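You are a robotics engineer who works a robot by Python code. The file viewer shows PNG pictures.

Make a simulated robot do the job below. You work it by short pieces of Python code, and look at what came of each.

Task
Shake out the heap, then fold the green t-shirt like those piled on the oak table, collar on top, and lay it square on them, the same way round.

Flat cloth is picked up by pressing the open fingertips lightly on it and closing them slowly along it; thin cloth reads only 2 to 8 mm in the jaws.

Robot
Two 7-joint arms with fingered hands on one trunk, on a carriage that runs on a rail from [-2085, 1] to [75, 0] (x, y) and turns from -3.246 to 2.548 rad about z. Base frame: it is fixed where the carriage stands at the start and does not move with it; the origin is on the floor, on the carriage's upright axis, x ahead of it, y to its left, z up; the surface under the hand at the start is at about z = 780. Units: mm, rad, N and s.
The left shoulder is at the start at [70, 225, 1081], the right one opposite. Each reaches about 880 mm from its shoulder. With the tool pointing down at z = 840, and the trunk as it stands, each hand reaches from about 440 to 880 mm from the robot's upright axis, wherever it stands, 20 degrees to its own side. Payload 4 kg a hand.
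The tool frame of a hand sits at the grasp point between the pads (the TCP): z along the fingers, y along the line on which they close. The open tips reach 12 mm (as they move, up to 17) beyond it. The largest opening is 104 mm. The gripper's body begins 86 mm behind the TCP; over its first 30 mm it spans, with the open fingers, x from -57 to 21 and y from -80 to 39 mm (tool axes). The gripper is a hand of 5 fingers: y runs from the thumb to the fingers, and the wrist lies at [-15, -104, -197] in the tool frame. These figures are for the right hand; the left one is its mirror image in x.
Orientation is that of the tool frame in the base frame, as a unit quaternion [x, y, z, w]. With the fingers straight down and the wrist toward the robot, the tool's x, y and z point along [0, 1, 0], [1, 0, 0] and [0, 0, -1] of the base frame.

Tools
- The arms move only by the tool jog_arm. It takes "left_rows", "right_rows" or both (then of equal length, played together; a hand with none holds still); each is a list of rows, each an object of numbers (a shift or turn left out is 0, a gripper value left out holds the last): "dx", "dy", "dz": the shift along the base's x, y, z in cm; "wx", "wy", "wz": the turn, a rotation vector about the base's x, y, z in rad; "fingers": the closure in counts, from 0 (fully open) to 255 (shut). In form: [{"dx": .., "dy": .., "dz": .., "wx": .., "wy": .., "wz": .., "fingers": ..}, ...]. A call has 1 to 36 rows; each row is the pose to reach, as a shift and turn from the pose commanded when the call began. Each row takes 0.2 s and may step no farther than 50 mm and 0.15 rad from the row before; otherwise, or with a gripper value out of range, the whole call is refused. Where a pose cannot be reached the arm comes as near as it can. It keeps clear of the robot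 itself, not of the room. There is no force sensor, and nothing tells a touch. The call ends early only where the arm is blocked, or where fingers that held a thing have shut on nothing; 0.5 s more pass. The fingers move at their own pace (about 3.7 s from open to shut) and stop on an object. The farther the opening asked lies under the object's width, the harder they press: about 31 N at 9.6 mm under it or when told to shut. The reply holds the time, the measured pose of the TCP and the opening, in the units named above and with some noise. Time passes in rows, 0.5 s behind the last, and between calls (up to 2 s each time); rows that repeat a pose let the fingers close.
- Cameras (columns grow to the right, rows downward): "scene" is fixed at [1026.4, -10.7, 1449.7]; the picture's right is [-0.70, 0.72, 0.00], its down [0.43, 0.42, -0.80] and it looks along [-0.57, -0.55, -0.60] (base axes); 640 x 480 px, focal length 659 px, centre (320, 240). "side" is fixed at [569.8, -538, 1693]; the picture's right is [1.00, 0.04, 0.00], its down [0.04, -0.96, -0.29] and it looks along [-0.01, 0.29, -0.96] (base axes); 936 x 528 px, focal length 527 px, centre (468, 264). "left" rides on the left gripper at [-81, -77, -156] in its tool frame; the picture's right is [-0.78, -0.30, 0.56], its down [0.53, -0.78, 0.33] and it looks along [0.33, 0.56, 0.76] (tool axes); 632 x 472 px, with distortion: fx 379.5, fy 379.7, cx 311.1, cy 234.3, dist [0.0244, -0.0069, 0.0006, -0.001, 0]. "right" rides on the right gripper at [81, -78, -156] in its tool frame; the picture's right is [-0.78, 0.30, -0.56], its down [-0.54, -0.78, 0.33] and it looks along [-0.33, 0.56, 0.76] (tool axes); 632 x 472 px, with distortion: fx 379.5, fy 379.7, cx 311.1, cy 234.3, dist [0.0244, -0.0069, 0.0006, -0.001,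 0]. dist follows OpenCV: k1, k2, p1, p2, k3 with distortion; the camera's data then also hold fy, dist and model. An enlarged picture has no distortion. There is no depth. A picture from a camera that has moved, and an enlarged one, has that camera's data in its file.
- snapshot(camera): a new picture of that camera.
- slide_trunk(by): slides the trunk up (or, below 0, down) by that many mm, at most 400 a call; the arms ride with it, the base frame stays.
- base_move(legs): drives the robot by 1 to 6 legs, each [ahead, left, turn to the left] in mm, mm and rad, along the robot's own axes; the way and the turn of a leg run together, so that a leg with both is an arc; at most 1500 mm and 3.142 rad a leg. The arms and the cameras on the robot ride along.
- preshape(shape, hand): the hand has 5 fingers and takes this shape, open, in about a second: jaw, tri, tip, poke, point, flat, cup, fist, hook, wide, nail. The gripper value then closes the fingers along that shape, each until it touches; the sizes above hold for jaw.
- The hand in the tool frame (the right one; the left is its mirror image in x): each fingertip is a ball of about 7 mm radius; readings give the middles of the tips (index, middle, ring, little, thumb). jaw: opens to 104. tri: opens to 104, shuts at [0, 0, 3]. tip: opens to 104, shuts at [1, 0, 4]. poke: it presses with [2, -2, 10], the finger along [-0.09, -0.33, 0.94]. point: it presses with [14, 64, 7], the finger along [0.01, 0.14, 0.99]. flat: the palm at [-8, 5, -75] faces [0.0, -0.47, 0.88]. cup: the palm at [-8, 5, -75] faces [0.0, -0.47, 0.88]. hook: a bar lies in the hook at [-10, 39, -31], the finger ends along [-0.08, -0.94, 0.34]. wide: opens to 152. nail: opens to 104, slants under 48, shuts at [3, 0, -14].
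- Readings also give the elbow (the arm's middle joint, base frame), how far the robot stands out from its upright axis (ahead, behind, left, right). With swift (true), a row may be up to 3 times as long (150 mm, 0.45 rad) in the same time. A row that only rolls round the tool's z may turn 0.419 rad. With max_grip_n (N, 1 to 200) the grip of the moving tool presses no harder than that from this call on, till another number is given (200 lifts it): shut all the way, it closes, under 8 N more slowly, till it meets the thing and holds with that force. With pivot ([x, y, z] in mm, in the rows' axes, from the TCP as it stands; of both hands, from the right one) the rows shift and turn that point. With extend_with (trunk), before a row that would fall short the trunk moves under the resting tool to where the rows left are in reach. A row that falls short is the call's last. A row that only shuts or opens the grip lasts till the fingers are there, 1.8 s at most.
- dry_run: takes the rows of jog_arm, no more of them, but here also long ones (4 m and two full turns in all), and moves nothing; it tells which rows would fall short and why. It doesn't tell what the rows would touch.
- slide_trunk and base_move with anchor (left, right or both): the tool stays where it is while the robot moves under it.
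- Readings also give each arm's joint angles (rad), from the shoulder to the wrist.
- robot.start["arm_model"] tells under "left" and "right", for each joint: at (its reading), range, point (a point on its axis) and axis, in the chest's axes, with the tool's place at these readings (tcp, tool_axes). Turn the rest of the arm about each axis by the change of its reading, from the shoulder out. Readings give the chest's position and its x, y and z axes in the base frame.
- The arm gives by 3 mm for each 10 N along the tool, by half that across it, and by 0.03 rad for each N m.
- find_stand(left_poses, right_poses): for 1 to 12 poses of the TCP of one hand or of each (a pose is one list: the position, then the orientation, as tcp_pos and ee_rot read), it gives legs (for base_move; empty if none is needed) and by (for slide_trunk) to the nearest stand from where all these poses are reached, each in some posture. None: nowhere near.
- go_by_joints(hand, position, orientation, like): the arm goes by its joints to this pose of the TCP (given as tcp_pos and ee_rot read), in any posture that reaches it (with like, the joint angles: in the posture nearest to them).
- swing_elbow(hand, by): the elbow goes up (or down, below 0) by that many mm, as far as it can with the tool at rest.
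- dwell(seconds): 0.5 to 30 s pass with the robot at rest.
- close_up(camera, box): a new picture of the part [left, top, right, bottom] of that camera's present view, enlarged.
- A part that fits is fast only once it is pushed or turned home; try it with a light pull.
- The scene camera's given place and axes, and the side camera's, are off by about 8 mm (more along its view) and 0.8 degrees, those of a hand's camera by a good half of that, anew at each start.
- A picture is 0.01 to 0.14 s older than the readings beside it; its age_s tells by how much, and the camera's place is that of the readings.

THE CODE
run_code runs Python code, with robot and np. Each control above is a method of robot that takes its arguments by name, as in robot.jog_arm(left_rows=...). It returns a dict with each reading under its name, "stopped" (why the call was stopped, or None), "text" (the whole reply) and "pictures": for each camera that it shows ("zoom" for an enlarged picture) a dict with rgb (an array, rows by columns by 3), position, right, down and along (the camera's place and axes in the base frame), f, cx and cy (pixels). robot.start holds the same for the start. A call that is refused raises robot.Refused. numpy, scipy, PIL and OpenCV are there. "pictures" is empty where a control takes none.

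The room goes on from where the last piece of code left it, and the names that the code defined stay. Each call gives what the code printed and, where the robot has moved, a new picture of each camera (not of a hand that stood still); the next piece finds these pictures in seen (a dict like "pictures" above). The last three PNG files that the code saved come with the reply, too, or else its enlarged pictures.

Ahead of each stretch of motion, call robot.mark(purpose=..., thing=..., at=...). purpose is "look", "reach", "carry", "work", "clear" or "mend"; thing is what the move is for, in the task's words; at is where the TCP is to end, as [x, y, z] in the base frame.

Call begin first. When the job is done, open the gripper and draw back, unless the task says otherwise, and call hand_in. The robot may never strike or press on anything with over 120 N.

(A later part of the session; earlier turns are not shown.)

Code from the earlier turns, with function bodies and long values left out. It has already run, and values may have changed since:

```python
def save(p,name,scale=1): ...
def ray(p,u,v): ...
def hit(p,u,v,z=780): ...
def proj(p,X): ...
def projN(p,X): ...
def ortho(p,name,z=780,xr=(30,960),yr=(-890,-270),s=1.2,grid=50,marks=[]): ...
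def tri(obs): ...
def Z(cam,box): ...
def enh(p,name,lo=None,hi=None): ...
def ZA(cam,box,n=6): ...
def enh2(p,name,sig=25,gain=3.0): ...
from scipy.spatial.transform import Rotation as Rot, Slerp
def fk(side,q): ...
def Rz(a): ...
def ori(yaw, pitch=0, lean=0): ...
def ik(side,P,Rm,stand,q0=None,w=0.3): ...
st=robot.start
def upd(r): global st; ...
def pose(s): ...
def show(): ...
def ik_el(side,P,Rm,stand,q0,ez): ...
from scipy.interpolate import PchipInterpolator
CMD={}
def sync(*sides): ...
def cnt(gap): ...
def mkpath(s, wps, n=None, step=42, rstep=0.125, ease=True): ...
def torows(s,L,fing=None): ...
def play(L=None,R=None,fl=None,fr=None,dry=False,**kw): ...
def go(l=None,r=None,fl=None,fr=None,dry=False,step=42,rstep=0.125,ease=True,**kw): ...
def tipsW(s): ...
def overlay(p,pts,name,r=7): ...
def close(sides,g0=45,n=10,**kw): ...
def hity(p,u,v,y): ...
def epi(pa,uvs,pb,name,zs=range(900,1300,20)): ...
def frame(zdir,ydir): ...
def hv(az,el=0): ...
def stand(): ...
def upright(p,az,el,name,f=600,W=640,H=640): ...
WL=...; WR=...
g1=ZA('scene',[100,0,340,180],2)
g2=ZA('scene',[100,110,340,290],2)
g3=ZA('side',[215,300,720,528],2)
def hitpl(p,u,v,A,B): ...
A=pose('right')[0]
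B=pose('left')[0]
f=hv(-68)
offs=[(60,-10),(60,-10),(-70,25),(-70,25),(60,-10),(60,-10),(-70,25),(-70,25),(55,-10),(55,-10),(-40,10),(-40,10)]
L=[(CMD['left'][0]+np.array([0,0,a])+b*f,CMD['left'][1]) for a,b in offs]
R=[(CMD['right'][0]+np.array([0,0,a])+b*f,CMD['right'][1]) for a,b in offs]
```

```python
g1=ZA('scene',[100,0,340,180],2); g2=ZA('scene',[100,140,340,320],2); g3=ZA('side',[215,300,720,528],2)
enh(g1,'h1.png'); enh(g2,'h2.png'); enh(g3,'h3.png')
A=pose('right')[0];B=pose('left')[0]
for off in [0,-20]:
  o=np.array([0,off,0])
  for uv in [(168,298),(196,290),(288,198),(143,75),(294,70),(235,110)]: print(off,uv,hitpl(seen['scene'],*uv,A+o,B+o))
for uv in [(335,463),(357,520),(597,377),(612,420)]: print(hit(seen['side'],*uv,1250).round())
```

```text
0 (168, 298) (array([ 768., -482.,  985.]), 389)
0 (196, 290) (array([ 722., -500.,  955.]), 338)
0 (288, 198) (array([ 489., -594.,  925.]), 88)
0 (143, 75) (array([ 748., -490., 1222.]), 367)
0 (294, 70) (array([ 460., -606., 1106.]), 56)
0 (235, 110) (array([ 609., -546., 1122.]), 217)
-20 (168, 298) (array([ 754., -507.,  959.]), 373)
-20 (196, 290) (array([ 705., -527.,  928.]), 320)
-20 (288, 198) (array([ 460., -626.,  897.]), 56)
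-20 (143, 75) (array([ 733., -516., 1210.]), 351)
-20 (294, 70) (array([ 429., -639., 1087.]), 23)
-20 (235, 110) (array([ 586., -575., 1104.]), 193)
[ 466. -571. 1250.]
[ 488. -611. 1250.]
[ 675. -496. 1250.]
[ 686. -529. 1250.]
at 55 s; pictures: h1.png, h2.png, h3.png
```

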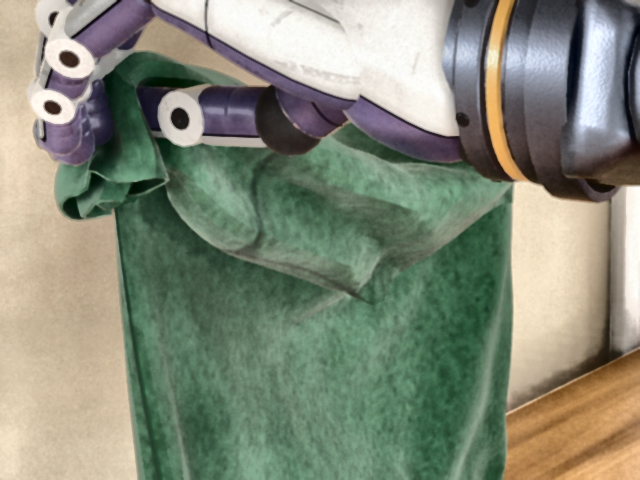

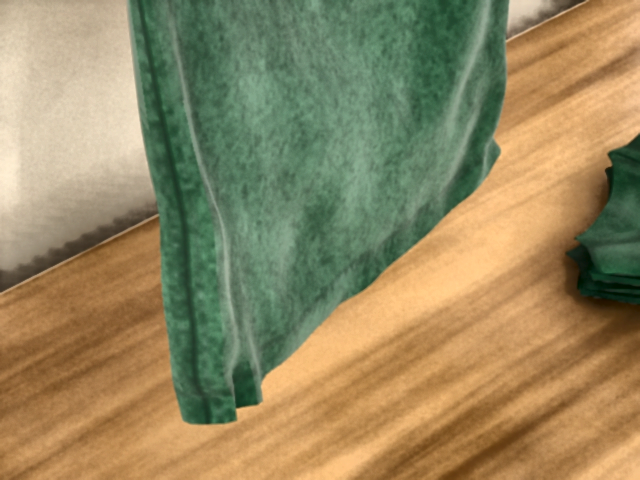

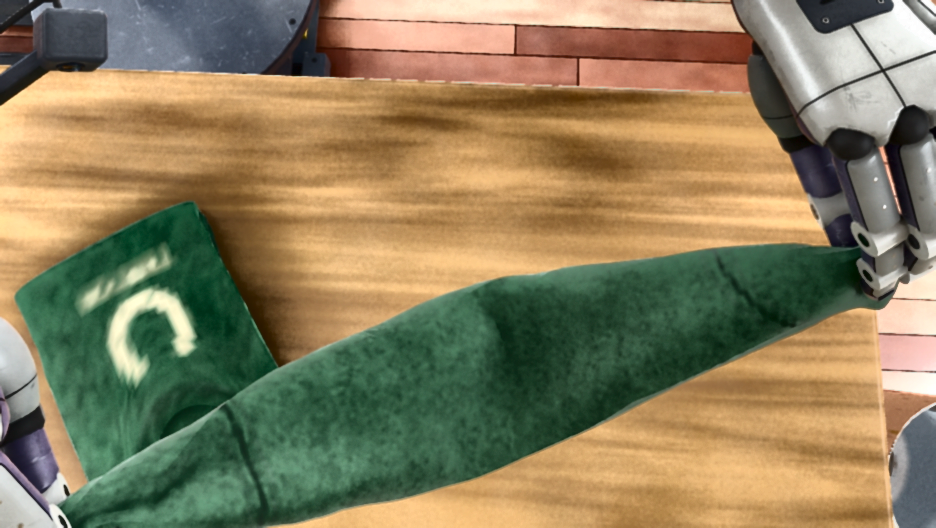

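```python
for th in [-66,-70,-74,-78]:
    S_=(75,th,1081); print(th)
    for (y,z,yl,yr,p) in [(-730,1130,-68,-60,55),(-570,980,-78,-65,45),(-420,870,-85,-65,35),(-390,805,-88,-65,28)]:
        print('  ',y,ik('left',[772,y,z],ori(yl,p),S_,st['left_joint angles']),ik('right',[412,y,z],ori(yr,p),S_,st['right_joint angles']))
```

```text
-66
   -730 (array([ 1.66,  0.25, -1.15,  0.12,  2.23, -0.17, -1.08]), 15.8, array([ 505., -248., 1118.])) (array([ 1.65,  0.24, -1.46,  1.26,  0.1 , -0.92,  1.42]), 0.0, array([ -23., -486., 1111.]))
   -570 (array([ 1.22,  0.92, -1.04,  1.12,  1.59, -0.27, -0.32]), 0.0, array([ 631.,  -59., 1014.])) (array([ 1.51,  0.16, -1.61,  1.68,  0.08, -1.5 ,  1.6 ]), 0.0, array([   3., -479., 1061.]))
   -420 (array([ 0.65,  1.2 , -0.64,  1.38,  2.03, -0.42, -0.81]), 0.0, array([633.,  69., 983.])) (array([ 1.35, -0.04, -1.72,  1.81,  0.1 , -1.82,  1.75]), 0.0, array([  63., -443., 1004.]))
   -390 (array([ 0.58,  1.19, -0.66,  1.32,  2.12, -0.5 , -0.95]), 0.0, array([629.,  74., 975.])) (array([ 1.24, -0.08, -1.76,  1.75,  0.12, -1.79,  1.78]), 0.0, array([  71., -426.,  968.]))
-70
   -730 (array([ 1.66,  0.33, -0.98,  0.12,  2.03, -0.22, -1.04]), 2.8, array([ 511., -261., 1120.])) (array([ 1.66,  0.13, -1.47,  1.16,  0.11, -0.87,  1.42]), 0.0, array([ -20., -469., 1112.]))
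   -570 (array([ 1.21,  1.05, -1.1 ,  1.19,  1.6 , -0.22, -0.25]), 0.0, array([ 640.,  -55., 1025.])) (array([ 1.51,  0.08, -1.61,  1.61,  0.08, -1.45,  1.6 ]), 0.0, array([  -2., -464., 1061.]))
   -420 (array([ 0.42,  1.3 , -0.46,  1.42,  2.15, -0.37, -0.88]), 0.0, array([635.,  69., 997.])) (array([ 1.35, -0.11, -1.73,  1.76,  0.1 , -1.77,  1.73]), 0.0, array([  54., -430., 1005.]))
   -390 (array([ 0.37,  1.3 , -0.53,  1.36,  2.28, -0.44, -1.05]), 0.0, array([634.,  73., 994.])) (array([ 1.24, -0.15, -1.77,  1.7 ,  0.12, -1.75,  1.77]), 0.0, array([  61., -414.,  969.]))
-74
   -730 (array([ 1.59,  0.58, -1.13,  0.47,  1.4 , -0.19, -0.23]), 0.0, array([ 556., -241., 1096.])) (array([ 1.66,  0.02, -1.47,  1.06,  0.11, -0.81,  1.42]), 0.0, array([ -15., -451., 1113.]))
   -570 (array([ 1.21,  1.19, -1.15,  1.25,  1.63, -0.18, -0.21]), 0.0, array([ 645.,  -53., 1037.])) (array([ 1.52, -0.01, -1.62,  1.55,  0.08, -1.4 ,  1.59]), 0.0, array([  -5., -449., 1061.]))
   -420 (array([ 0.3 ,  1.5 , -0.55,  1.46,  2.83, -0.26, -1.38]), 0.0, array([ 643.,   62., 1053.])) (array([ 1.35, -0.18, -1.74,  1.7 ,  0.11, -1.72,  1.72]), 0.0, array([  45., -417., 1007.]))
   -390 (array([-0.06,  1.32, -0.09,  1.39,  2.29, -0.45, -1.07]), 0.0, array([631.,  71., 995.])) (array([ 1.25, -0.22, -1.79,  1.65,  0.13, -1.7 ,  1.76]), 0.0, array([  53., -401.,  974.]))
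-78
   -730 (array([ 1.62,  0.76, -1.33,  0.64,  1.11, -0.17,  0.25]), 0.0, array([ 579., -229., 1099.])) (array([ 1.67, -0.1 , -1.47,  0.95,  0.11, -0.75,  1.41]), 0.0, array([  -8., -431., 1115.]))
   -570 (array([ 1.19,  1.31, -1.18,  1.3 ,  1.68, -0.14, -0.21]), 0.0, array([ 647.,  -52., 1049.])) (array([ 1.52, -0.1 , -1.62,  1.48,  0.08, -1.35,  1.59]), 0.0, array([  -8., -433., 1062.]))
   -420 (array([ 2.31,  1.7 , -2.54,  1.49,  2.74, -0.29, -1.32]), 0.0, array([ 638.,   62., 1046.])) (array([ 1.36, -0.25, -1.75,  1.65,  0.11, -1.67,  1.71]), 0.0, array([  37., -403., 1008.]))
   -390 (array([ 2.17,  1.68, -2.54,  1.44,  2.83, -0.34, -1.43]), 5.3, array([ 639.,   60., 1054.])) (array([ 1.24, -0.29, -1.8 ,  1.6 ,  0.13, -1.65,  1.73]), 0.0, array([  44., -387.,  972.]))
at 55 s; pictures: none, as the robot has not moved
```

```python
robot.mark(purpose='carry',thing='green t-shirt (lay it out flat, back up)',at=[585,-425,870])
upd(robot.base_move(legs=[[0,0,np.radians(-71.5)-st['robot x, y, heading'][2]]],anchor='both')); sync(); show()
cx=585;hw=180
stroke=[(-722,1135,-68,-60,55),(-700,1085,-70,-61,53),(-600,985,-76,-64,46),(-500,905,-82,-66,40),(-425,870,-86,-68,38)]
WL=[([760,-630,1205],ori(-68,53))]+[([cx+hw,y,z],ori(a,p)) for y,z,a,b,p in stroke]
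WR=[([405,-685,1205],ori(-61,53))]+[([cx-hw,y,z],ori(b,p)) for y,z,a,b,p in stroke]
def sync_path(WL,WR,speed=42,ease=True):
    # both hands share one time law
    PL=[CMD['left']]+[(np.array(p,float),R) for p,R in WL]; PR=[CMD['right']]+[(np.array(p,float),R) for p,R in WR]
    c=[0]
    for i in range(1,len(PL)):
        sp=speed[i-1] if hasattr(speed,'__len__') else speed
        c.append(c[-1]+max(0.3,*[max(np.linalg.norm(Q[i][0]-Q[i-1][0])/sp,Rot.from_matrix(Q[i][1]@Q[i-1][1].T).magnitude()/0.12) for Q in (PL,PR)]))
    c=np.array(c); n=int(np.ceil(c[-1]+(1.35 if ease and c[-1]>3 else 0)))
    while True:
        v=np.ones(n)
        if ease and n>=5: v[0]=.5;v[-1]=.4;v[-2]=.75
        t=np.clip(np.cumsum(v)/v.sum()*c[-1],0,c[-1]); out=[];ok=True
        for Q in (PL,PR):
            f=PchipInterpolator(c,np.array([q[0] for q in Q])); sl=Slerp(c,Rot.from_matrix([q[1] for q in Q]))
            X=[(f(x),sl(x).as_matrix()) for x in t]; out.append(X); Y=[Q[0]]+X
            ok&=all(np.linalg.norm(b[0]-a[0])<49.5 and Rot.from_matrix(b[1]@a[1].T).magnitude()<0.148 for a,b in zip(Y,Y[1:]))
        if ok: return out
        n+=1
Lp,Rp=sync_path(WL,WR,[45,45,35,38,36,30]); print(len(Lp),[round(np.linalg.norm(a[0]-b[0])) for a,b in zip(Lp,Rp)])
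play(Lp,Rp,dry=True)
```

```text
t 58.5
left_tcp_pos [737.2, -496.8, 1249.9]
left_ee_rot [0.891, 0.17, 0.079, 0.414]
left_finger_gap 6.9
left_joint angles [1.796, 1.21, -1.192, 1.492, 1.045, -0.735, 0.464]
left_elbow [648.0, -24.0, 1118.0]
right_tcp_pos [405.9, -629.2, 1251.6]
right_ee_rot [0.88, 0.219, 0.1, 0.41]
right_finger_gap 2.1
right_joint angles [1.908, 0.049, -1.354, 1.274, 0.461, -1.18, 1.206]
right_elbow [-13.0, -440.0, 1196.0]
robot x, y, heading [72.8, -2.2, -1.248]
chest position [75.6, -0.1, 1079.7]
20 [357, 358, 359, 359, 359, 360, 360, 360, 360, 360, 360, 360, 360, 360, 360, 360, 360, 360, 360, 360]
every row is in reach
left fingertips at the last pose, as now bent (base frame): [[765.0, -441.0, 877.0], [777.0, -433.0, 873.0], [792.0, -428.0, 874.0], [808.0, -422.0, 885.0], [763.0, -426.0, 875.0]]
right fingertips at the last pose, as now bent (base frame): [[419.0, -433.0, 872.0], [398.0, -438.0, 870.0], [381.0, -440.0, 870.0], [365.0, -439.0, 881.0], [408.0, -428.0, 872.0]]
at 59 s; pictures: scene, side
```

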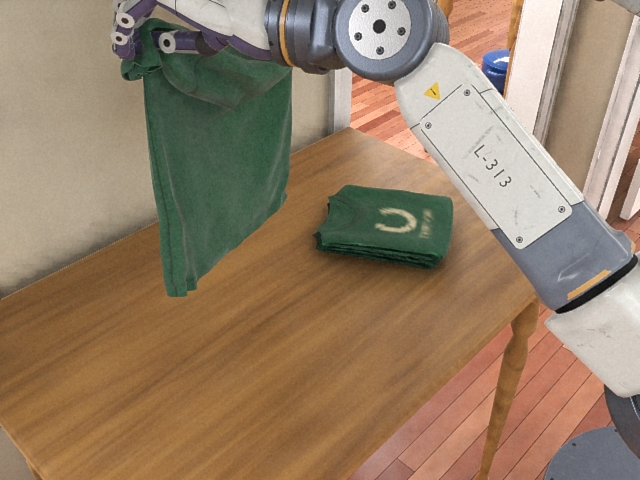

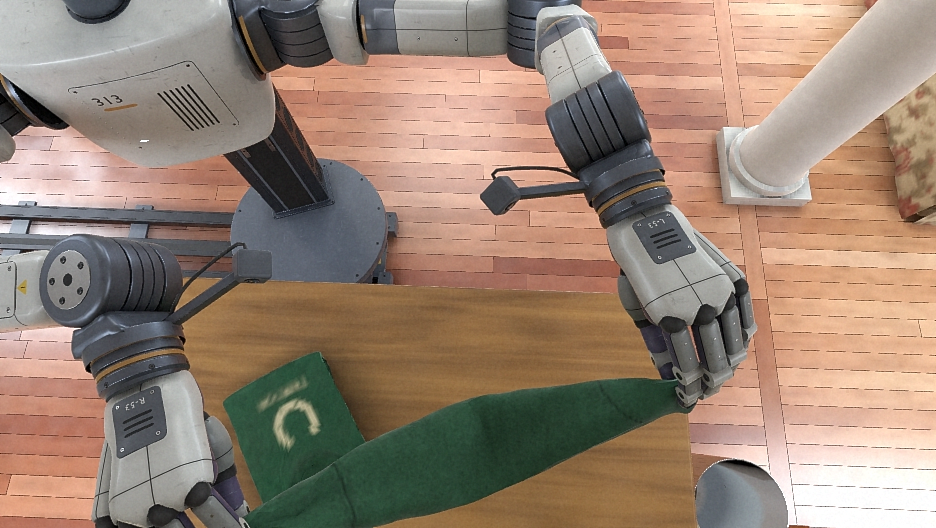

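```python
stroke=[(-722,1135,-68,-60,55),(-700,1085,-70,-61,53),(-600,990,-76,-64,50),(-510,930,-82,-66,48),(-435,905,-86,-68,48)]
WL=[([760,-630,1205],ori(-68,53))]+[([cx+hw,y,z],ori(a,p)) for y,z,a,b,p in stroke]
WR=[([405,-685,1205],ori(-61,53))]+[([cx-hw,y,z],ori(b,p)) for y,z,a,b,p in stroke]
Lp,Rp=sync_path(WL,WR,[45,45,35,38,36,30])
play(Lp,Rp); show()
ortho(robot.snapshot(camera='scene')['pictures']['scene'],'o1.png',z=785,xr=(250,950),yr=(-880,-260),s=1.2)
```

```text
left at [ 764.4 -434.7  905.1] err [-0.6  0.3  0.1] rot err 0.004 gap 6.9
right at [ 405.3 -436.9  903.6] err [ 0.3 -1.9 -1.4] rot err 0.004 gap 2.1
t 64.2
left_tcp_pos [764.4, -434.7, 905.1]
left_ee_rot [0.912, 0.032, 0.013, 0.408]
left_finger_gap 6.9
left_joint angles [1.485, 1.47, -1.845, 1.457, 0.812, 0.377, 0.735]
left_elbow [647.0, 59.0, 1070.0]
right_tcp_pos [405.3, -436.9, 903.6]
right_ee_rot [0.896, 0.175, 0.079, 0.4]
right_finger_gap 2.1
right_joint angles [1.114, -0.115, -1.592, 1.745, -0.377, -1.78, 1.48]
right_elbow [34.0, -404.0, 932.0]
robot x, y, heading [72.8, -2.2, -1.248]
chest position [75.5, -0.0, 1080.0]
at 64 s; pictures: scene, right, left, side, o1.png
```

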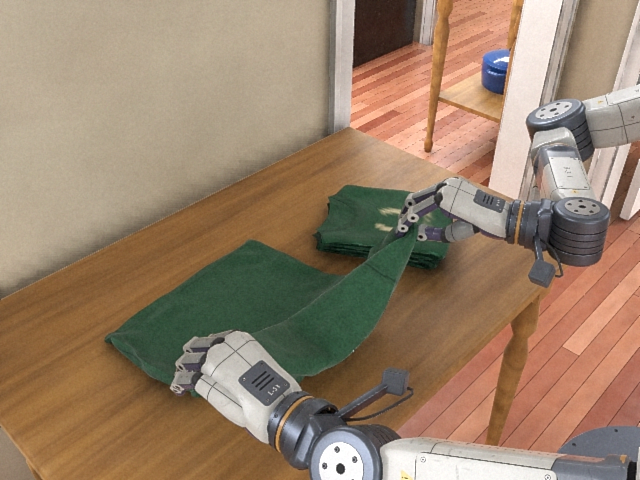

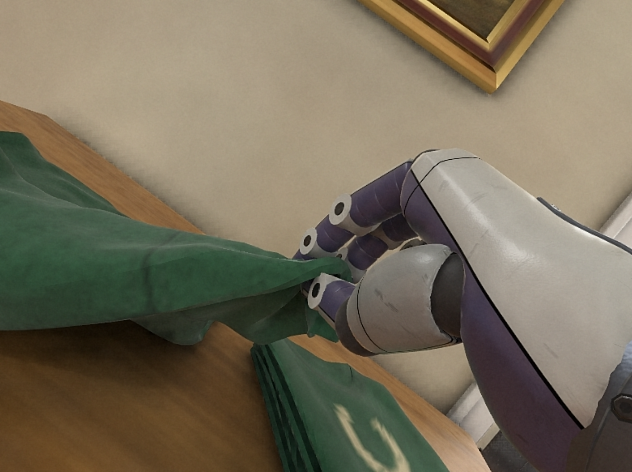

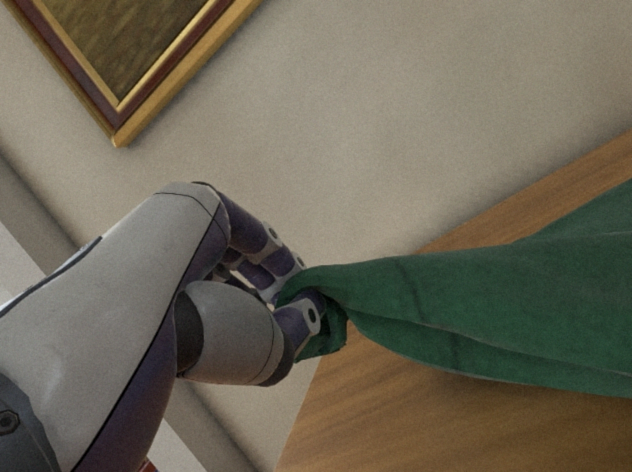

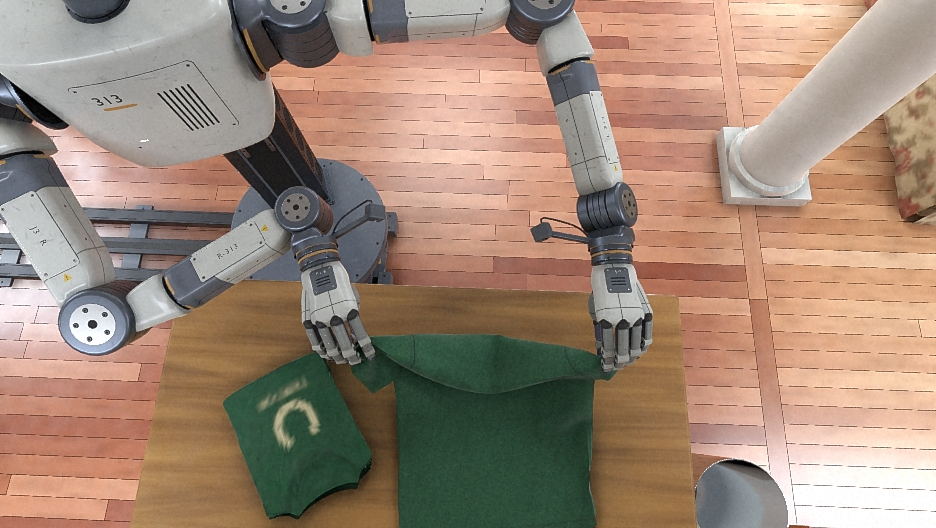

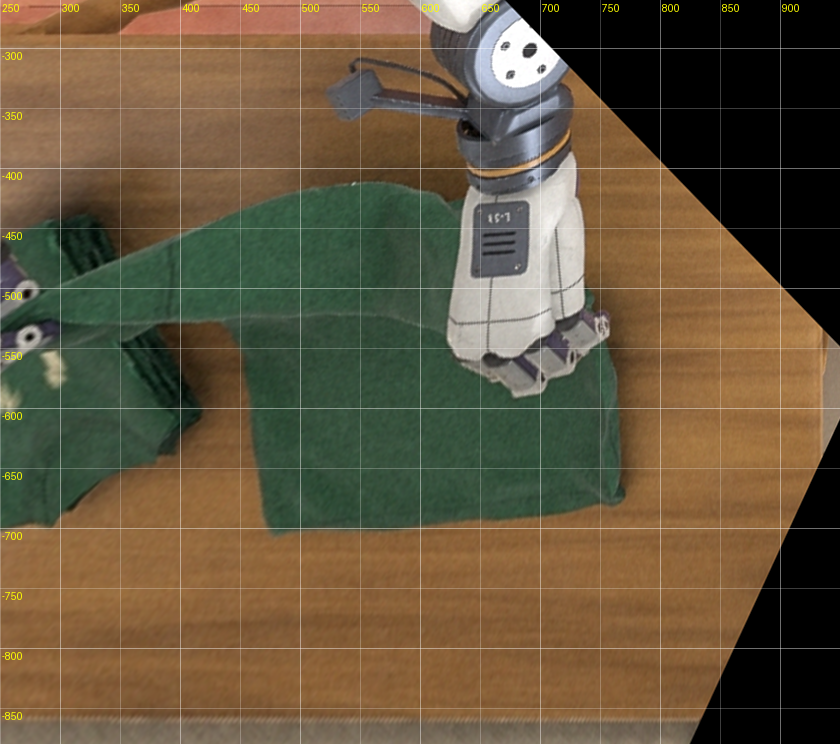

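```python
g1=ZA('scene',[240,220,460,400],2); g3=ZA('side',[340,300,640,440],2); g2=ZA('right',[0,170,330,420],2)
enh(g1,'h1.png'); enh(g2,'h2.png'); enh(g3,'h3.png')
```

```text
at 64 s; pictures: h1.png, h2.png, h3.png
```

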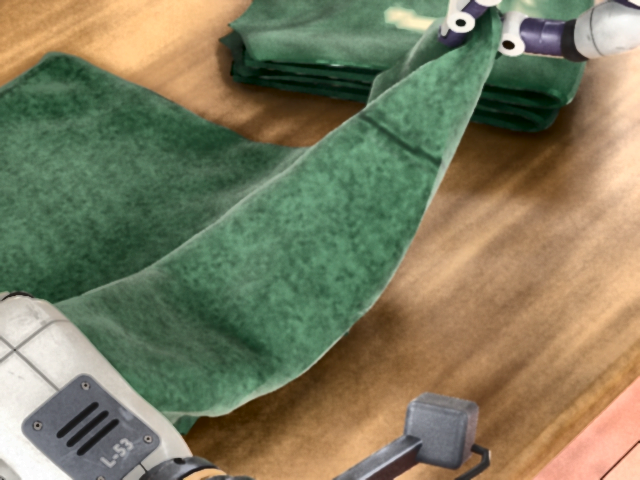

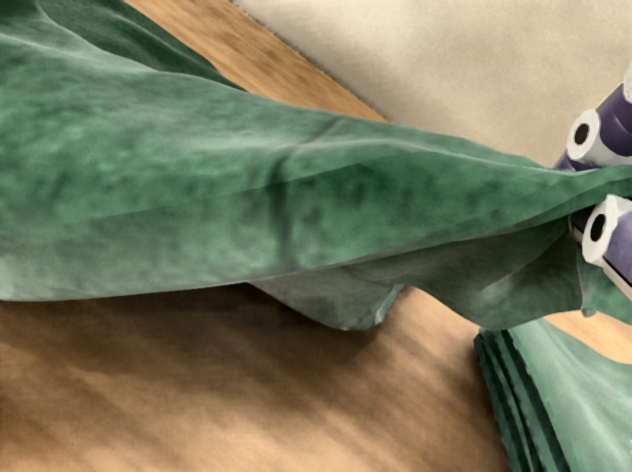

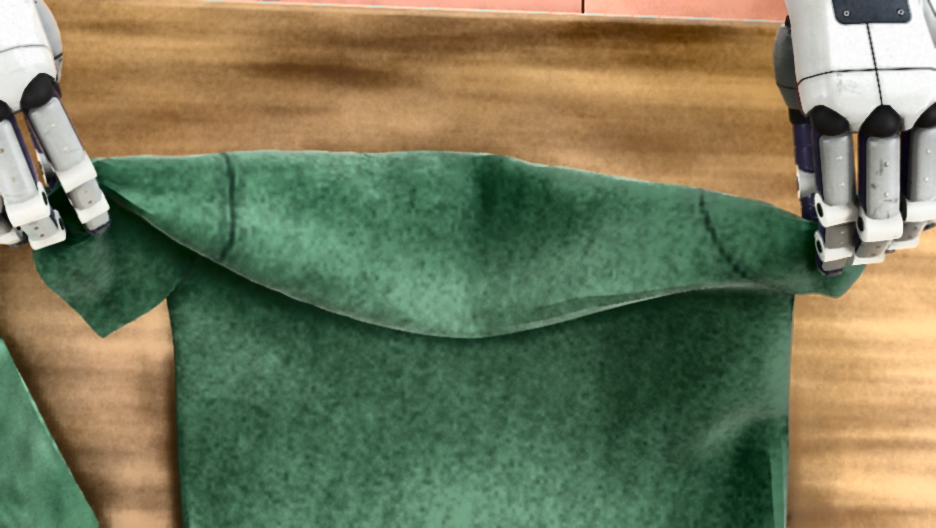

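```python
WL=[([770,-362,895],ori(-88,52))]; WR=[([402,-368,895],ori(-68,52))]
Lp,Rp=sync_path(WL,WR,20); play(Lp,Rp,dry=True)
play(Lp,Rp); show()
g1=ZA('scene',[240,230,480,410],2); g3=ZA('side',[340,270,640,440],2)
enh(g1,'h1.png'); enh(g3,'h3.png')
```

```text
every row is in reach
left fingertips at the last pose, as now bent (base frame): [[770.0, -376.0, 906.0], [782.0, -369.0, 901.0], [797.0, -365.0, 901.0], [813.0, -356.0, 910.0], [767.0, -362.0, 900.0]]
right fingertips at the last pose, as now bent (base frame): [[415.0, -375.0, 900.0], [395.0, -380.0, 897.0], [378.0, -382.0, 895.0], [361.0, -380.0, 905.0], [404.0, -370.0, 898.0]]
left at [ 769.8 -362.1  894.8] err [-0.2 -0.1 -0.2] rot err 0.002 gap 6.9
right at [ 402.5 -369.5  894.1] err [ 0.5 -1.5 -0.9] rot err 0.005 gap 2.1
t 66.0
left_tcp_pos [769.8, -362.1, 894.8]
left_ee_rot [0.898, 0.016, 0.007, 0.439]
left_finger_gap 6.9
left_joint angles [1.433, 1.618, -1.89, 1.503, 0.812, 0.59, 0.702]
left_elbow [635.0, 109.0, 1073.0]
right_tcp_pos [402.5, -369.5, 894.1]
right_ee_rot [0.881, 0.173, 0.084, 0.432]
right_finger_gap 2.1
right_joint angles [0.853, -0.202, -1.578, 1.773, -0.728, -1.815, 1.307]
right_elbow [45.0, -345.0, 863.0]
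robot x, y, heading [72.8, -2.2, -1.248]
chest position [75.4, -0.1, 1080.0]
at 66 s; pictures: scene, right, left, side, h1.png, h3.png
```

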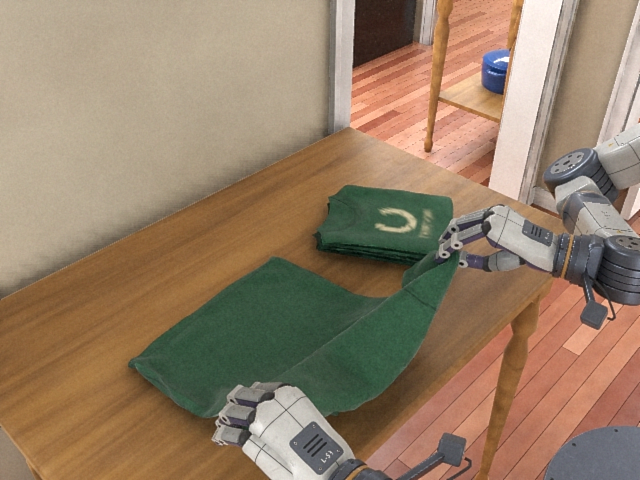

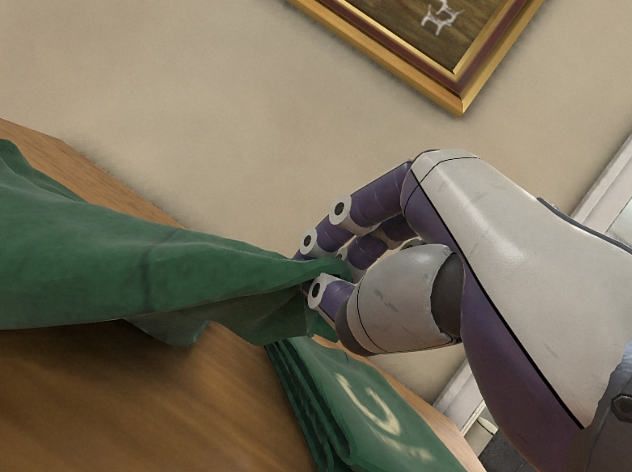

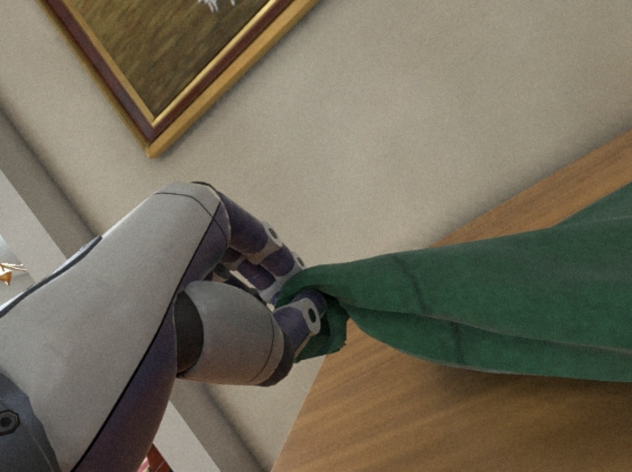

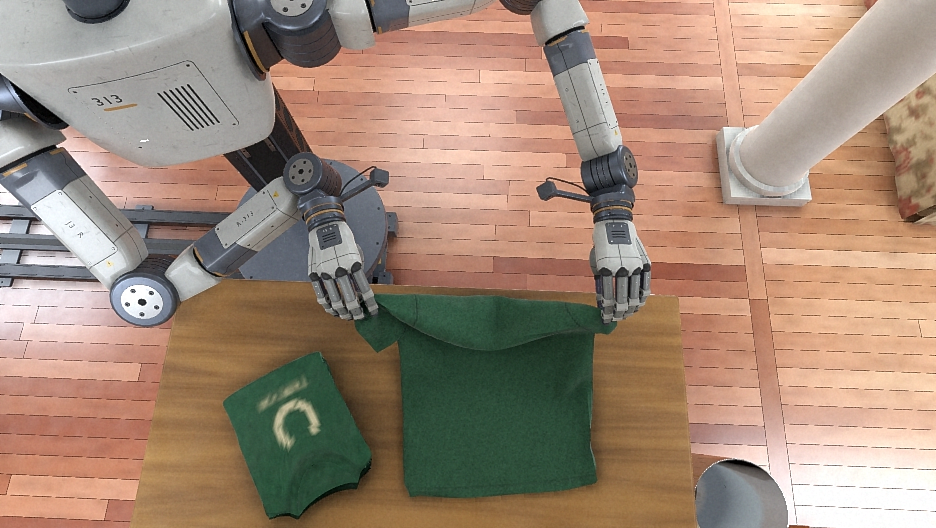

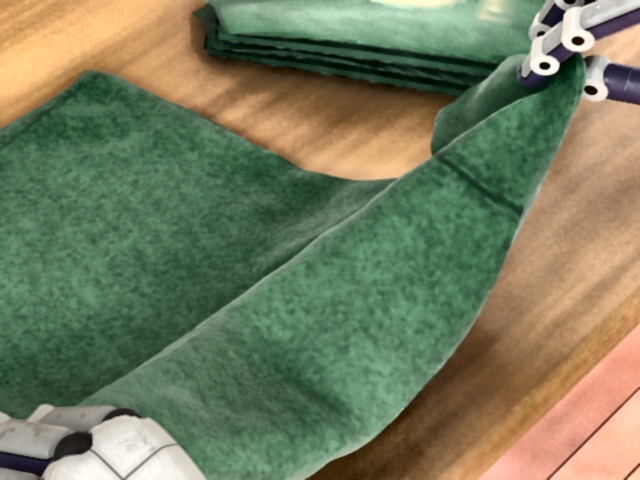

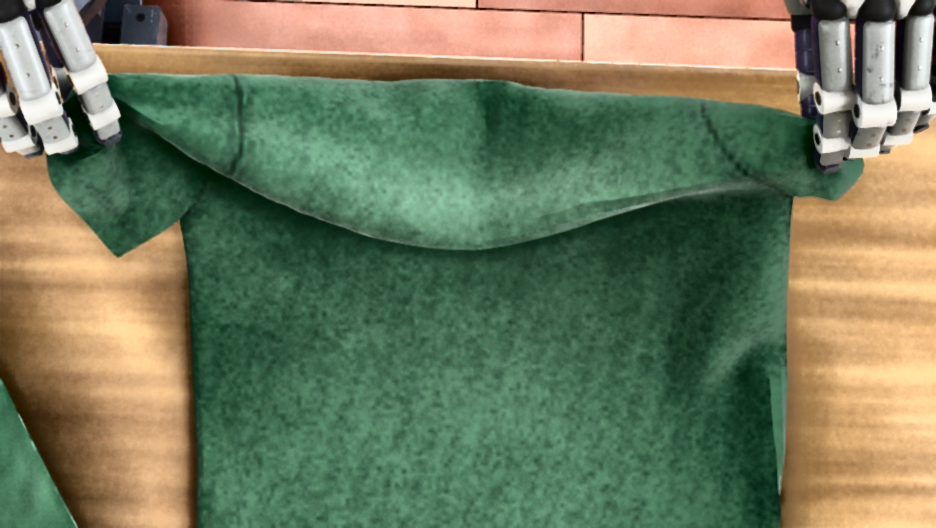

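```python
S_=stand()
for P,yaw,p in [([402,-368,895],-68,52),([402,-280,808],-60,45),([402,-280,808],-45,45),([402,-330,803],-50,35)]:
    for ez in [900,980,1050]:
        print(P,yaw,p,ik_el('right',P,ori(yaw,p),S_,st['right_joint angles'],ez))
for ez in [900,980,1050]: print(ik_el('left',[770,-278,808],ori(-80,45),S_,st['left_joint angles'],ez))
```

```text
[402, -368, 895] -68 52 (array([ 1.  , -0.21, -1.67,  1.78, -0.58, -1.92,  1.43]), 0.0, array([  57., -370.,  900.]))
[402, -368, 895] -68 52 (array([ 1.25, -0.25, -1.83,  1.78, -0.27, -2.01,  1.69]), 3.6, array([  78., -397.,  973.]))
[402, -368, 895] -68 52 (array([ 1.52, -0.32, -1.98,  1.79,  0.08, -2.01,  2.  ]), 8.5, array([ 103., -398., 1055.]))
[402, -280, 808] -60 45 (array([ 0.99, -0.3 , -1.94,  1.77, -0.4 , -1.97,  1.68]), 0.0, array([  80., -350.,  900.]))
[402, -280, 808] -60 45 (array([ 1.26, -0.4 , -2.08,  1.78, -0.05, -2.01,  1.99]), 5.7, array([ 117., -364.,  977.]))
[402, -280, 808] -60 45 (array([ 1.34, -0.4 , -2.1 ,  1.82,  0.03, -2.  ,  2.06]), 12.3, array([ 119., -371., 1000.]))
[402, -280, 808] -45 45 (array([ 1.02, -0.14, -1.93,  1.92, -0.45, -1.7 ,  1.64]), 0.0, array([  35., -385.,  900.]))
[402, -280, 808] -45 45 (array([ 1.29, -0.26, -2.1 ,  1.92, -0.2 , -1.8 ,  1.93]), 0.0, array([  81., -397.,  980.]))
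[402, -280, 808] -45 45 (array([ 1.51, -0.4 , -2.22,  1.92,  0.03, -1.82,  2.2 ]), 0.3, array([ 121., -381., 1049.]))
[402, -330, 803] -50 35 (array([ 1.02, -0.08, -1.76,  1.89, -0.25, -1.64,  1.54]), 0.0, array([  18., -394.,  900.]))
[402, -330, 803] -50 35 (array([ 1.29, -0.15, -1.95,  1.89, -0.03, -1.68,  1.83]), 0.0, array([  52., -417.,  980.]))
[402, -330, 803] -50 35 (array([ 1.51, -0.26, -2.09,  1.89,  0.17, -1.66,  2.09]), 0.0, array([  85., -411., 1050.]))
(array([ 2.59,  2.24, -2.55,  1.6 , -0.76,  0.48,  1.73]), 0.0, array([542., 179., 900.]))
(array([ 2.27,  2.  , -2.57,  1.62,  0.14,  0.37,  1.05]), 3.7, array([581., 189., 984.]))
(array([ 1.83,  1.79, -2.4 ,  1.6 ,  0.87,  0.51,  0.51]), 0.0, array([ 610.,  164., 1050.]))
at 66 s; pictures: none, as the robot has not moved
```

```python
robot.mark(purpose='work',thing='green t-shirt (let the curled collar part drop out over the table edge)',at=[585,-280,815])
WL=[([768,-310,865],ori(-85,50)),([765,-275,815],ori(-82,50))]; WR=[([402,-312,865],ori(-56,50)),([402,-277,815],ori(-48,50))]
upd(robot.swing_elbow(hand='right',by=110)); show()
Lp,Rp=sync_path(WL,WR,22); play(Lp,Rp,dry=True)
```

```text
t 67.5
left_tcp_pos [769.8, -362.1, 894.8]
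left_ee_rot [0.899, 0.016, 0.007, 0.438]
left_finger_gap 6.9
left_joint angles [1.435, 1.62, -1.887, 1.504, 0.808, 0.586, 0.705]
left_elbow [635.0, 110.0, 1073.0]
right_tcp_pos [402.2, -370.2, 893.1]
right_ee_rot [0.881, 0.173, 0.084, 0.433]
right_finger_gap 2.1
right_joint angles [1.216, -0.246, -1.815, 1.773, -0.321, -2.007, 1.655]
right_elbow [75.0, -393.0, 962.0]
robot x, y, heading [72.8, -2.2, -1.248]
chest position [75.6, 0.1, 1079.2]
every row is in reach
left fingertips at the last pose, as now bent (base frame): [[767.0, -290.0, 825.0], [778.0, -280.0, 820.0], [792.0, -276.0, 821.0], [807.0, -265.0, 830.0], [762.0, -276.0, 820.0]]
right fingertips at the last pose, as now bent (base frame): [[416.0, -280.0, 819.0], [399.0, -291.0, 817.0], [384.0, -299.0, 815.0], [367.0, -303.0, 825.0], [404.0, -278.0, 818.0]]
at 68 s; pictures: scene, side
```

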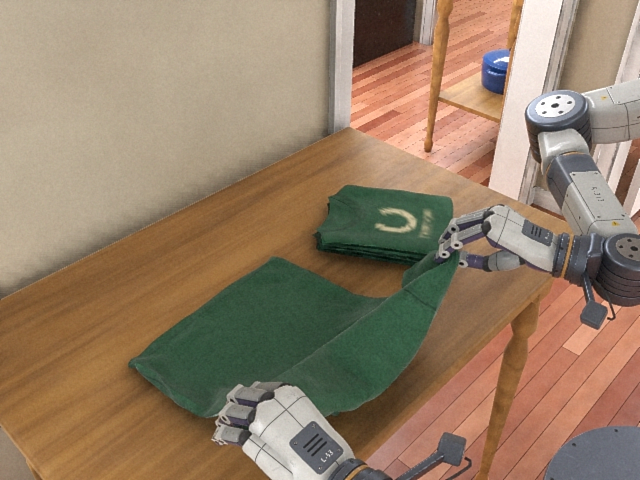

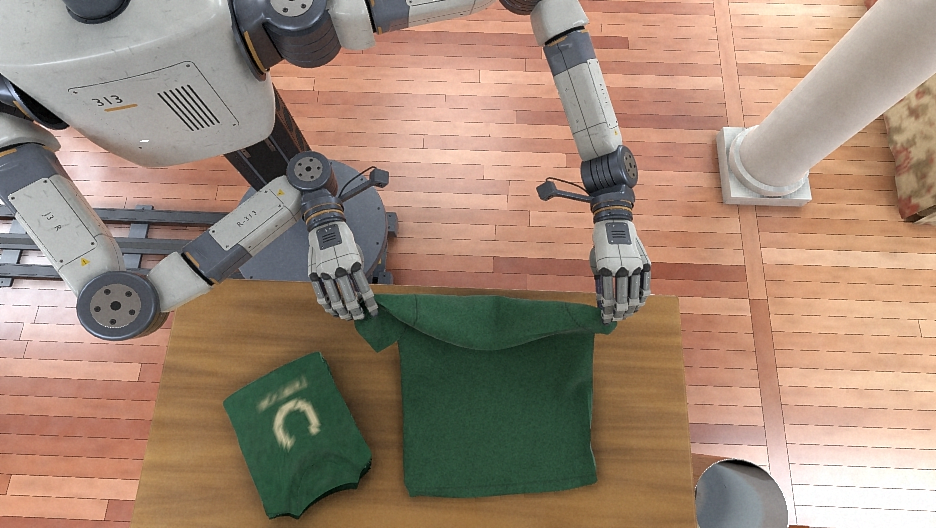

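```python
play(Lp,Rp); show()
g1=ZA('scene',[260,270,520,465],2); g3=ZA('side',[330,210,650,400],2)
enh(g1,'h1.png'); enh(g3,'h3.png')
```

```text
left at [ 764.7 -275.1  815.5] err [-0.3 -0.1  0.5] rot err 0.006 gap 6.9
right at [ 402.8 -279.   813.7] err [ 0.8 -2.  -1.3] rot err 0.003 gap 2.1
t 69.8
left_tcp_pos [764.7, -275.1, 815.5]
left_ee_rot [0.903, 0.063, 0.028, 0.424]
left_finger_gap 6.9
left_joint angles [1.389, 1.723, -2.128, 1.578, 1.084, 0.754, 0.379]
left_elbow [621.0, 145.0, 1075.0]
right_tcp_pos [402.8, -279.0, 813.7]
right_ee_rot [0.846, 0.325, 0.15, 0.395]
right_finger_gap 2.1
right_joint angles [0.773, -0.103, -1.81, 1.874, -0.747, -1.621, 1.447]
right_elbow [8.0, -340.0, 835.0]
robot x, y, heading [72.8, -2.2, -1.248]
chest position [75.4, -0.0, 1079.3]
at 73 s; pictures: scene, right, left, side, h1.png, h3.png
```

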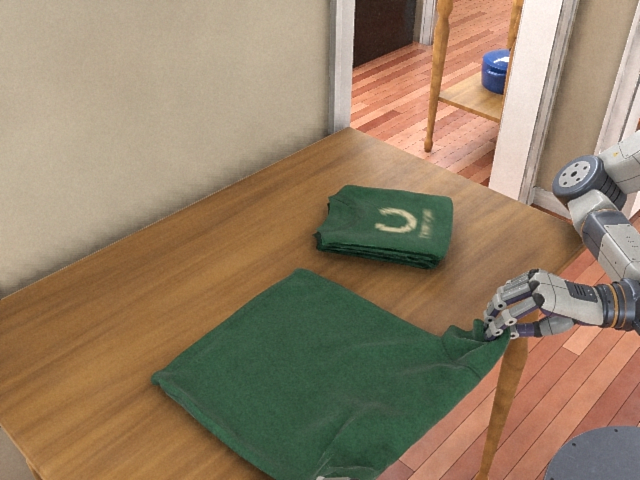

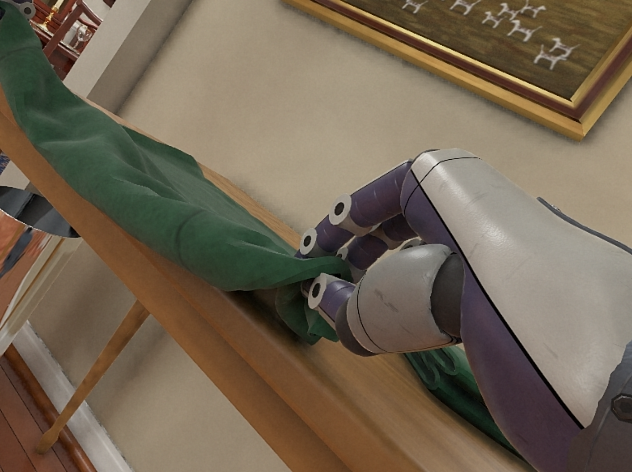

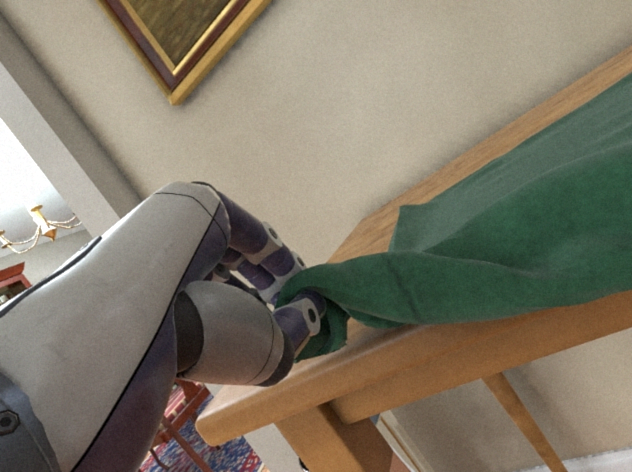

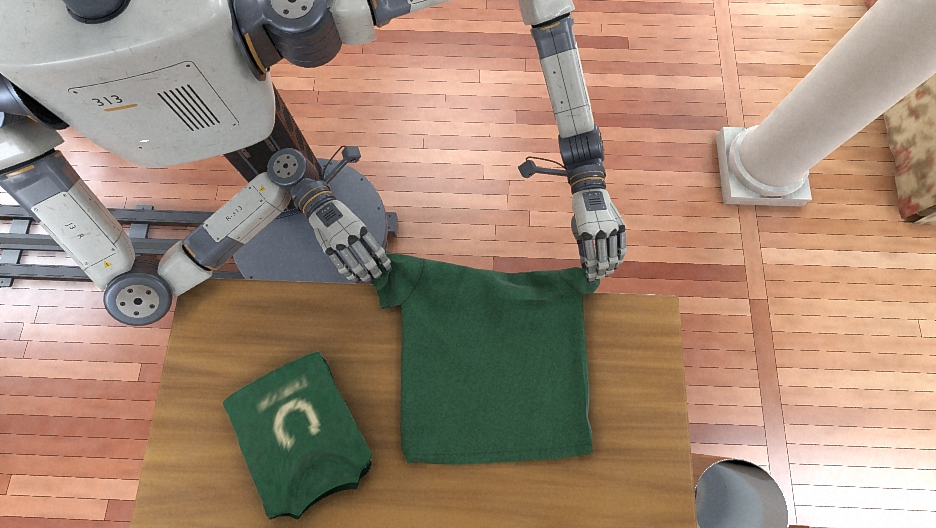

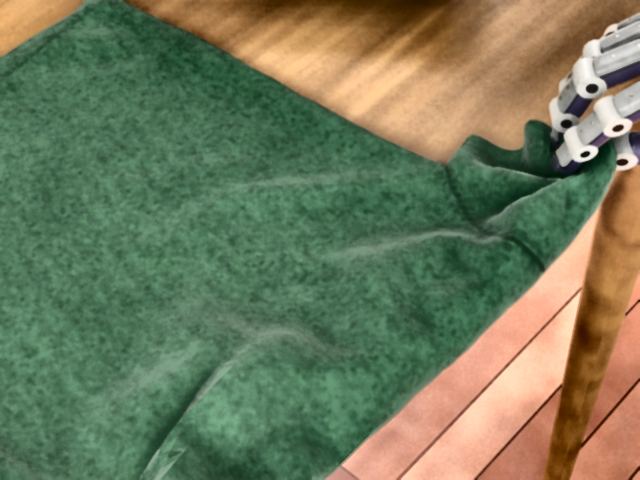

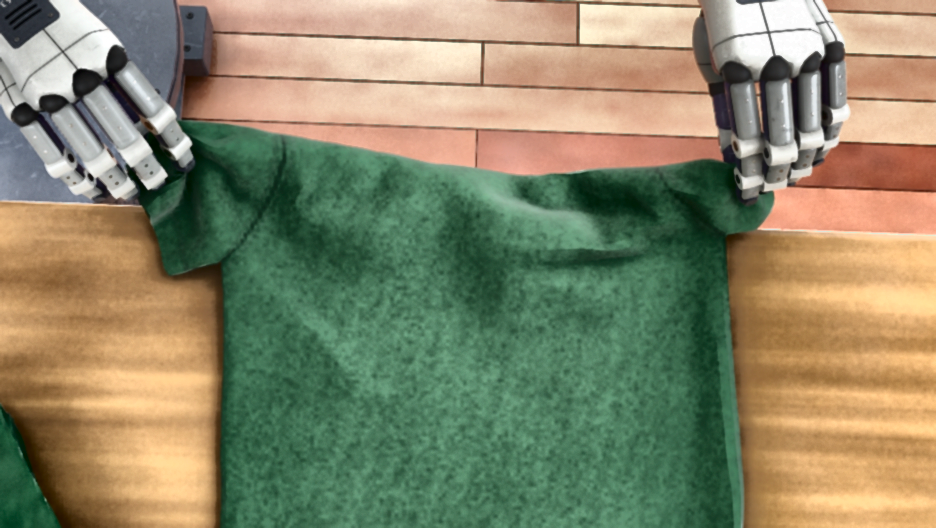

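```python
upd(robot.slide_trunk(by=120,anchor='both')); sync(); show()
WL=[([765,-212,822],ori(-80,52))]; WR=[([402,-214,822],ori(-46,52))]
Lp,Rp=sync_path(WL,WR,18); play(Lp,Rp,dry=True)
if st['right_elbow'][2]>890:
    play(Lp,Rp); show()
```

```text
t 78.0
left_tcp_pos [764.7, -274.9, 814.6]
left_ee_rot [0.903, 0.062, 0.028, 0.424]
left_finger_gap 6.9
left_joint angles [1.112, 1.354, -2.323, 1.257, 1.452, 1.173, 0.243]
left_elbow [646.0, 39.0, 1148.0]
right_tcp_pos [402.2, -279.5, 812.6]
right_ee_rot [0.847, 0.324, 0.15, 0.394]
right_finger_gap 2.1
right_joint angles [0.656, -0.087, -1.946, 1.566, -0.883, -1.501, 1.73]
right_elbow [-8.0, -312.0, 928.0]
robot x, y, heading [72.8, -2.2, -1.248]
chest position [75.4, -0.1, 1199.1]
every row is in reach
left fingertips at the last pose, as now bent (base frame): [[768.0, -226.0, 833.0], [778.0, -217.0, 828.0], [792.0, -211.0, 828.0], [807.0, -201.0, 837.0], [762.0, -213.0, 828.0]]
right fingertips at the last pose, as now bent (base frame): [[416.0, -213.0, 828.0], [399.0, -226.0, 826.0], [385.0, -234.0, 825.0], [367.0, -238.0, 834.0], [404.0, -213.0, 827.0]]
left at [ 764.9 -211.6  822.9] err [-0.1  0.4  0.9] rot err 0.008 gap 6.9
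right at [ 402.1 -212.9  822.7] err [0.1 1.1 0.7] rot err 0.005 gap 2.1
t 79.7
left_tcp_pos [764.9, -211.6, 822.9]
left_ee_rot [0.896, 0.078, 0.042, 0.435]
left_finger_gap 6.9
left_joint angles [0.894, 1.471, -2.155, 1.323, 1.422, 1.262, 0.211]
left_elbow [641.0, 79.0, 1159.0]
right_tcp_pos [402.1, -212.9, 822.7]
right_ee_rot [0.832, 0.338, 0.163, 0.408]
right_finger_gap 2.1
right_joint angles [0.367, -0.084, -1.81, 1.571, -1.182, -1.374, 1.573]
right_elbow [-34.0, -233.0, 883.0]
robot x, y, heading [72.8, -2.2, -1.248]
chest position [75.4, 0.2, 1199.2]
at 80 s; pictures: scene, right, left, side
```

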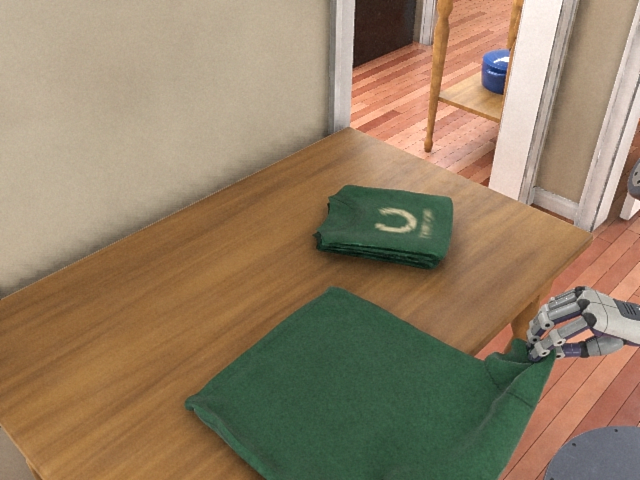

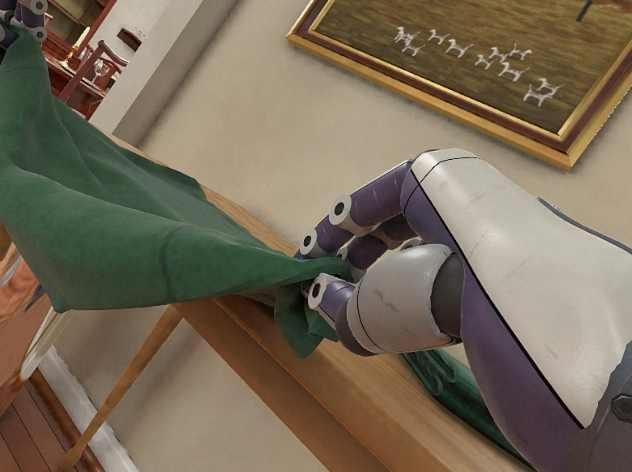

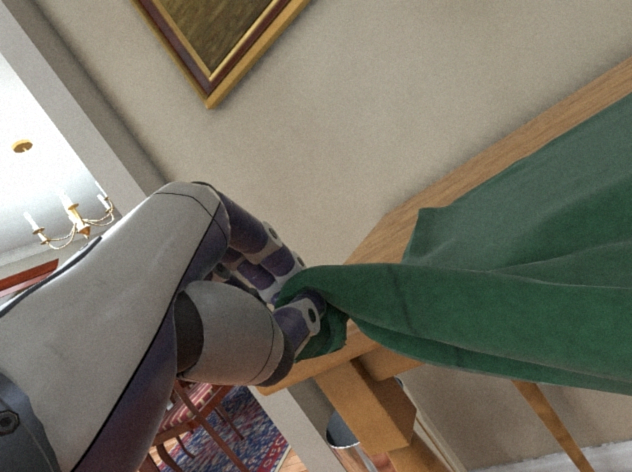

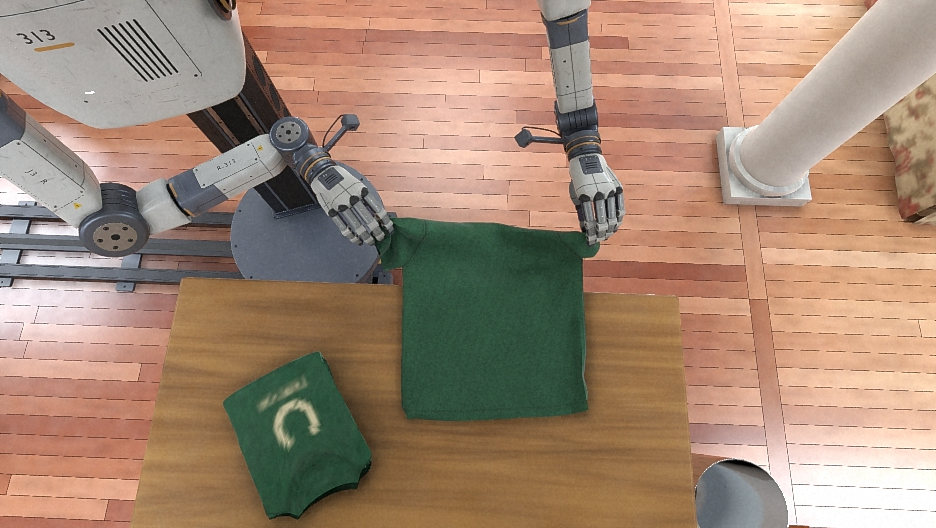

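```python
robot.mark(purpose='carry',thing='green t-shirt (sleeves back onto the table)',at=[585,-335,808])
WL=[([765,-255,846],ori(-80,48)),([765,-298,842],ori(-82,40)),([765,-335,810],ori(-85,28))]
WR=[([402,-255,846],ori(-48,48)),([402,-298,842],ori(-54,40)),([402,-335,808],ori(-60,28))]
Lp,Rp=sync_path(WL,WR,20); play(Lp,Rp,dry=True); play(Lp,Rp); show()
```

```text
every row is in reach
left fingertips at the last pose, as now bent (base frame): [[767.0, -352.0, 814.0], [778.0, -343.0, 813.0], [793.0, -339.0, 814.0], [808.0, -333.0, 826.0], [762.0, -337.0, 815.0]]
right fingertips at the last pose, as now bent (base frame): [[416.0, -339.0, 810.0], [396.0, -346.0, 809.0], [380.0, -351.0, 809.0], [365.0, -354.0, 822.0], [405.0, -336.0, 812.0]]
left at [ 765.5 -335.8  811.4] err [ 0.5 -0.8  1.4] rot err 0.012 gap 6.9
right at [ 401.8 -334.5  809.1] err [-0.2  0.5  1.1] rot err 0.008 gap 2.1
t 83.9
left_tcp_pos [765.5, -335.8, 811.4]
left_ee_rot [0.97, 0.046, 0.015, 0.24]
left_finger_gap 6.9
left_joint angles [1.201, 1.4, -2.016, 1.33, 0.962, 0.452, 0.56]
left_elbow [647.0, 44.0, 1164.0]
right_tcp_pos [401.8, -334.5, 809.1]
right_ee_rot [0.936, 0.252, 0.064, 0.237]
right_finger_gap 2.1
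right_joint angles [0.511, -0.112, -1.517, 1.581, -0.607, -1.452, 1.368]
right_elbow [-10.0, -276.0, 908.0]
robot x, y, heading [72.8, -2.2, -1.248]
chest position [75.4, -0.0, 1199.9]
at 84 s; pictures: scene, right, left, side
```

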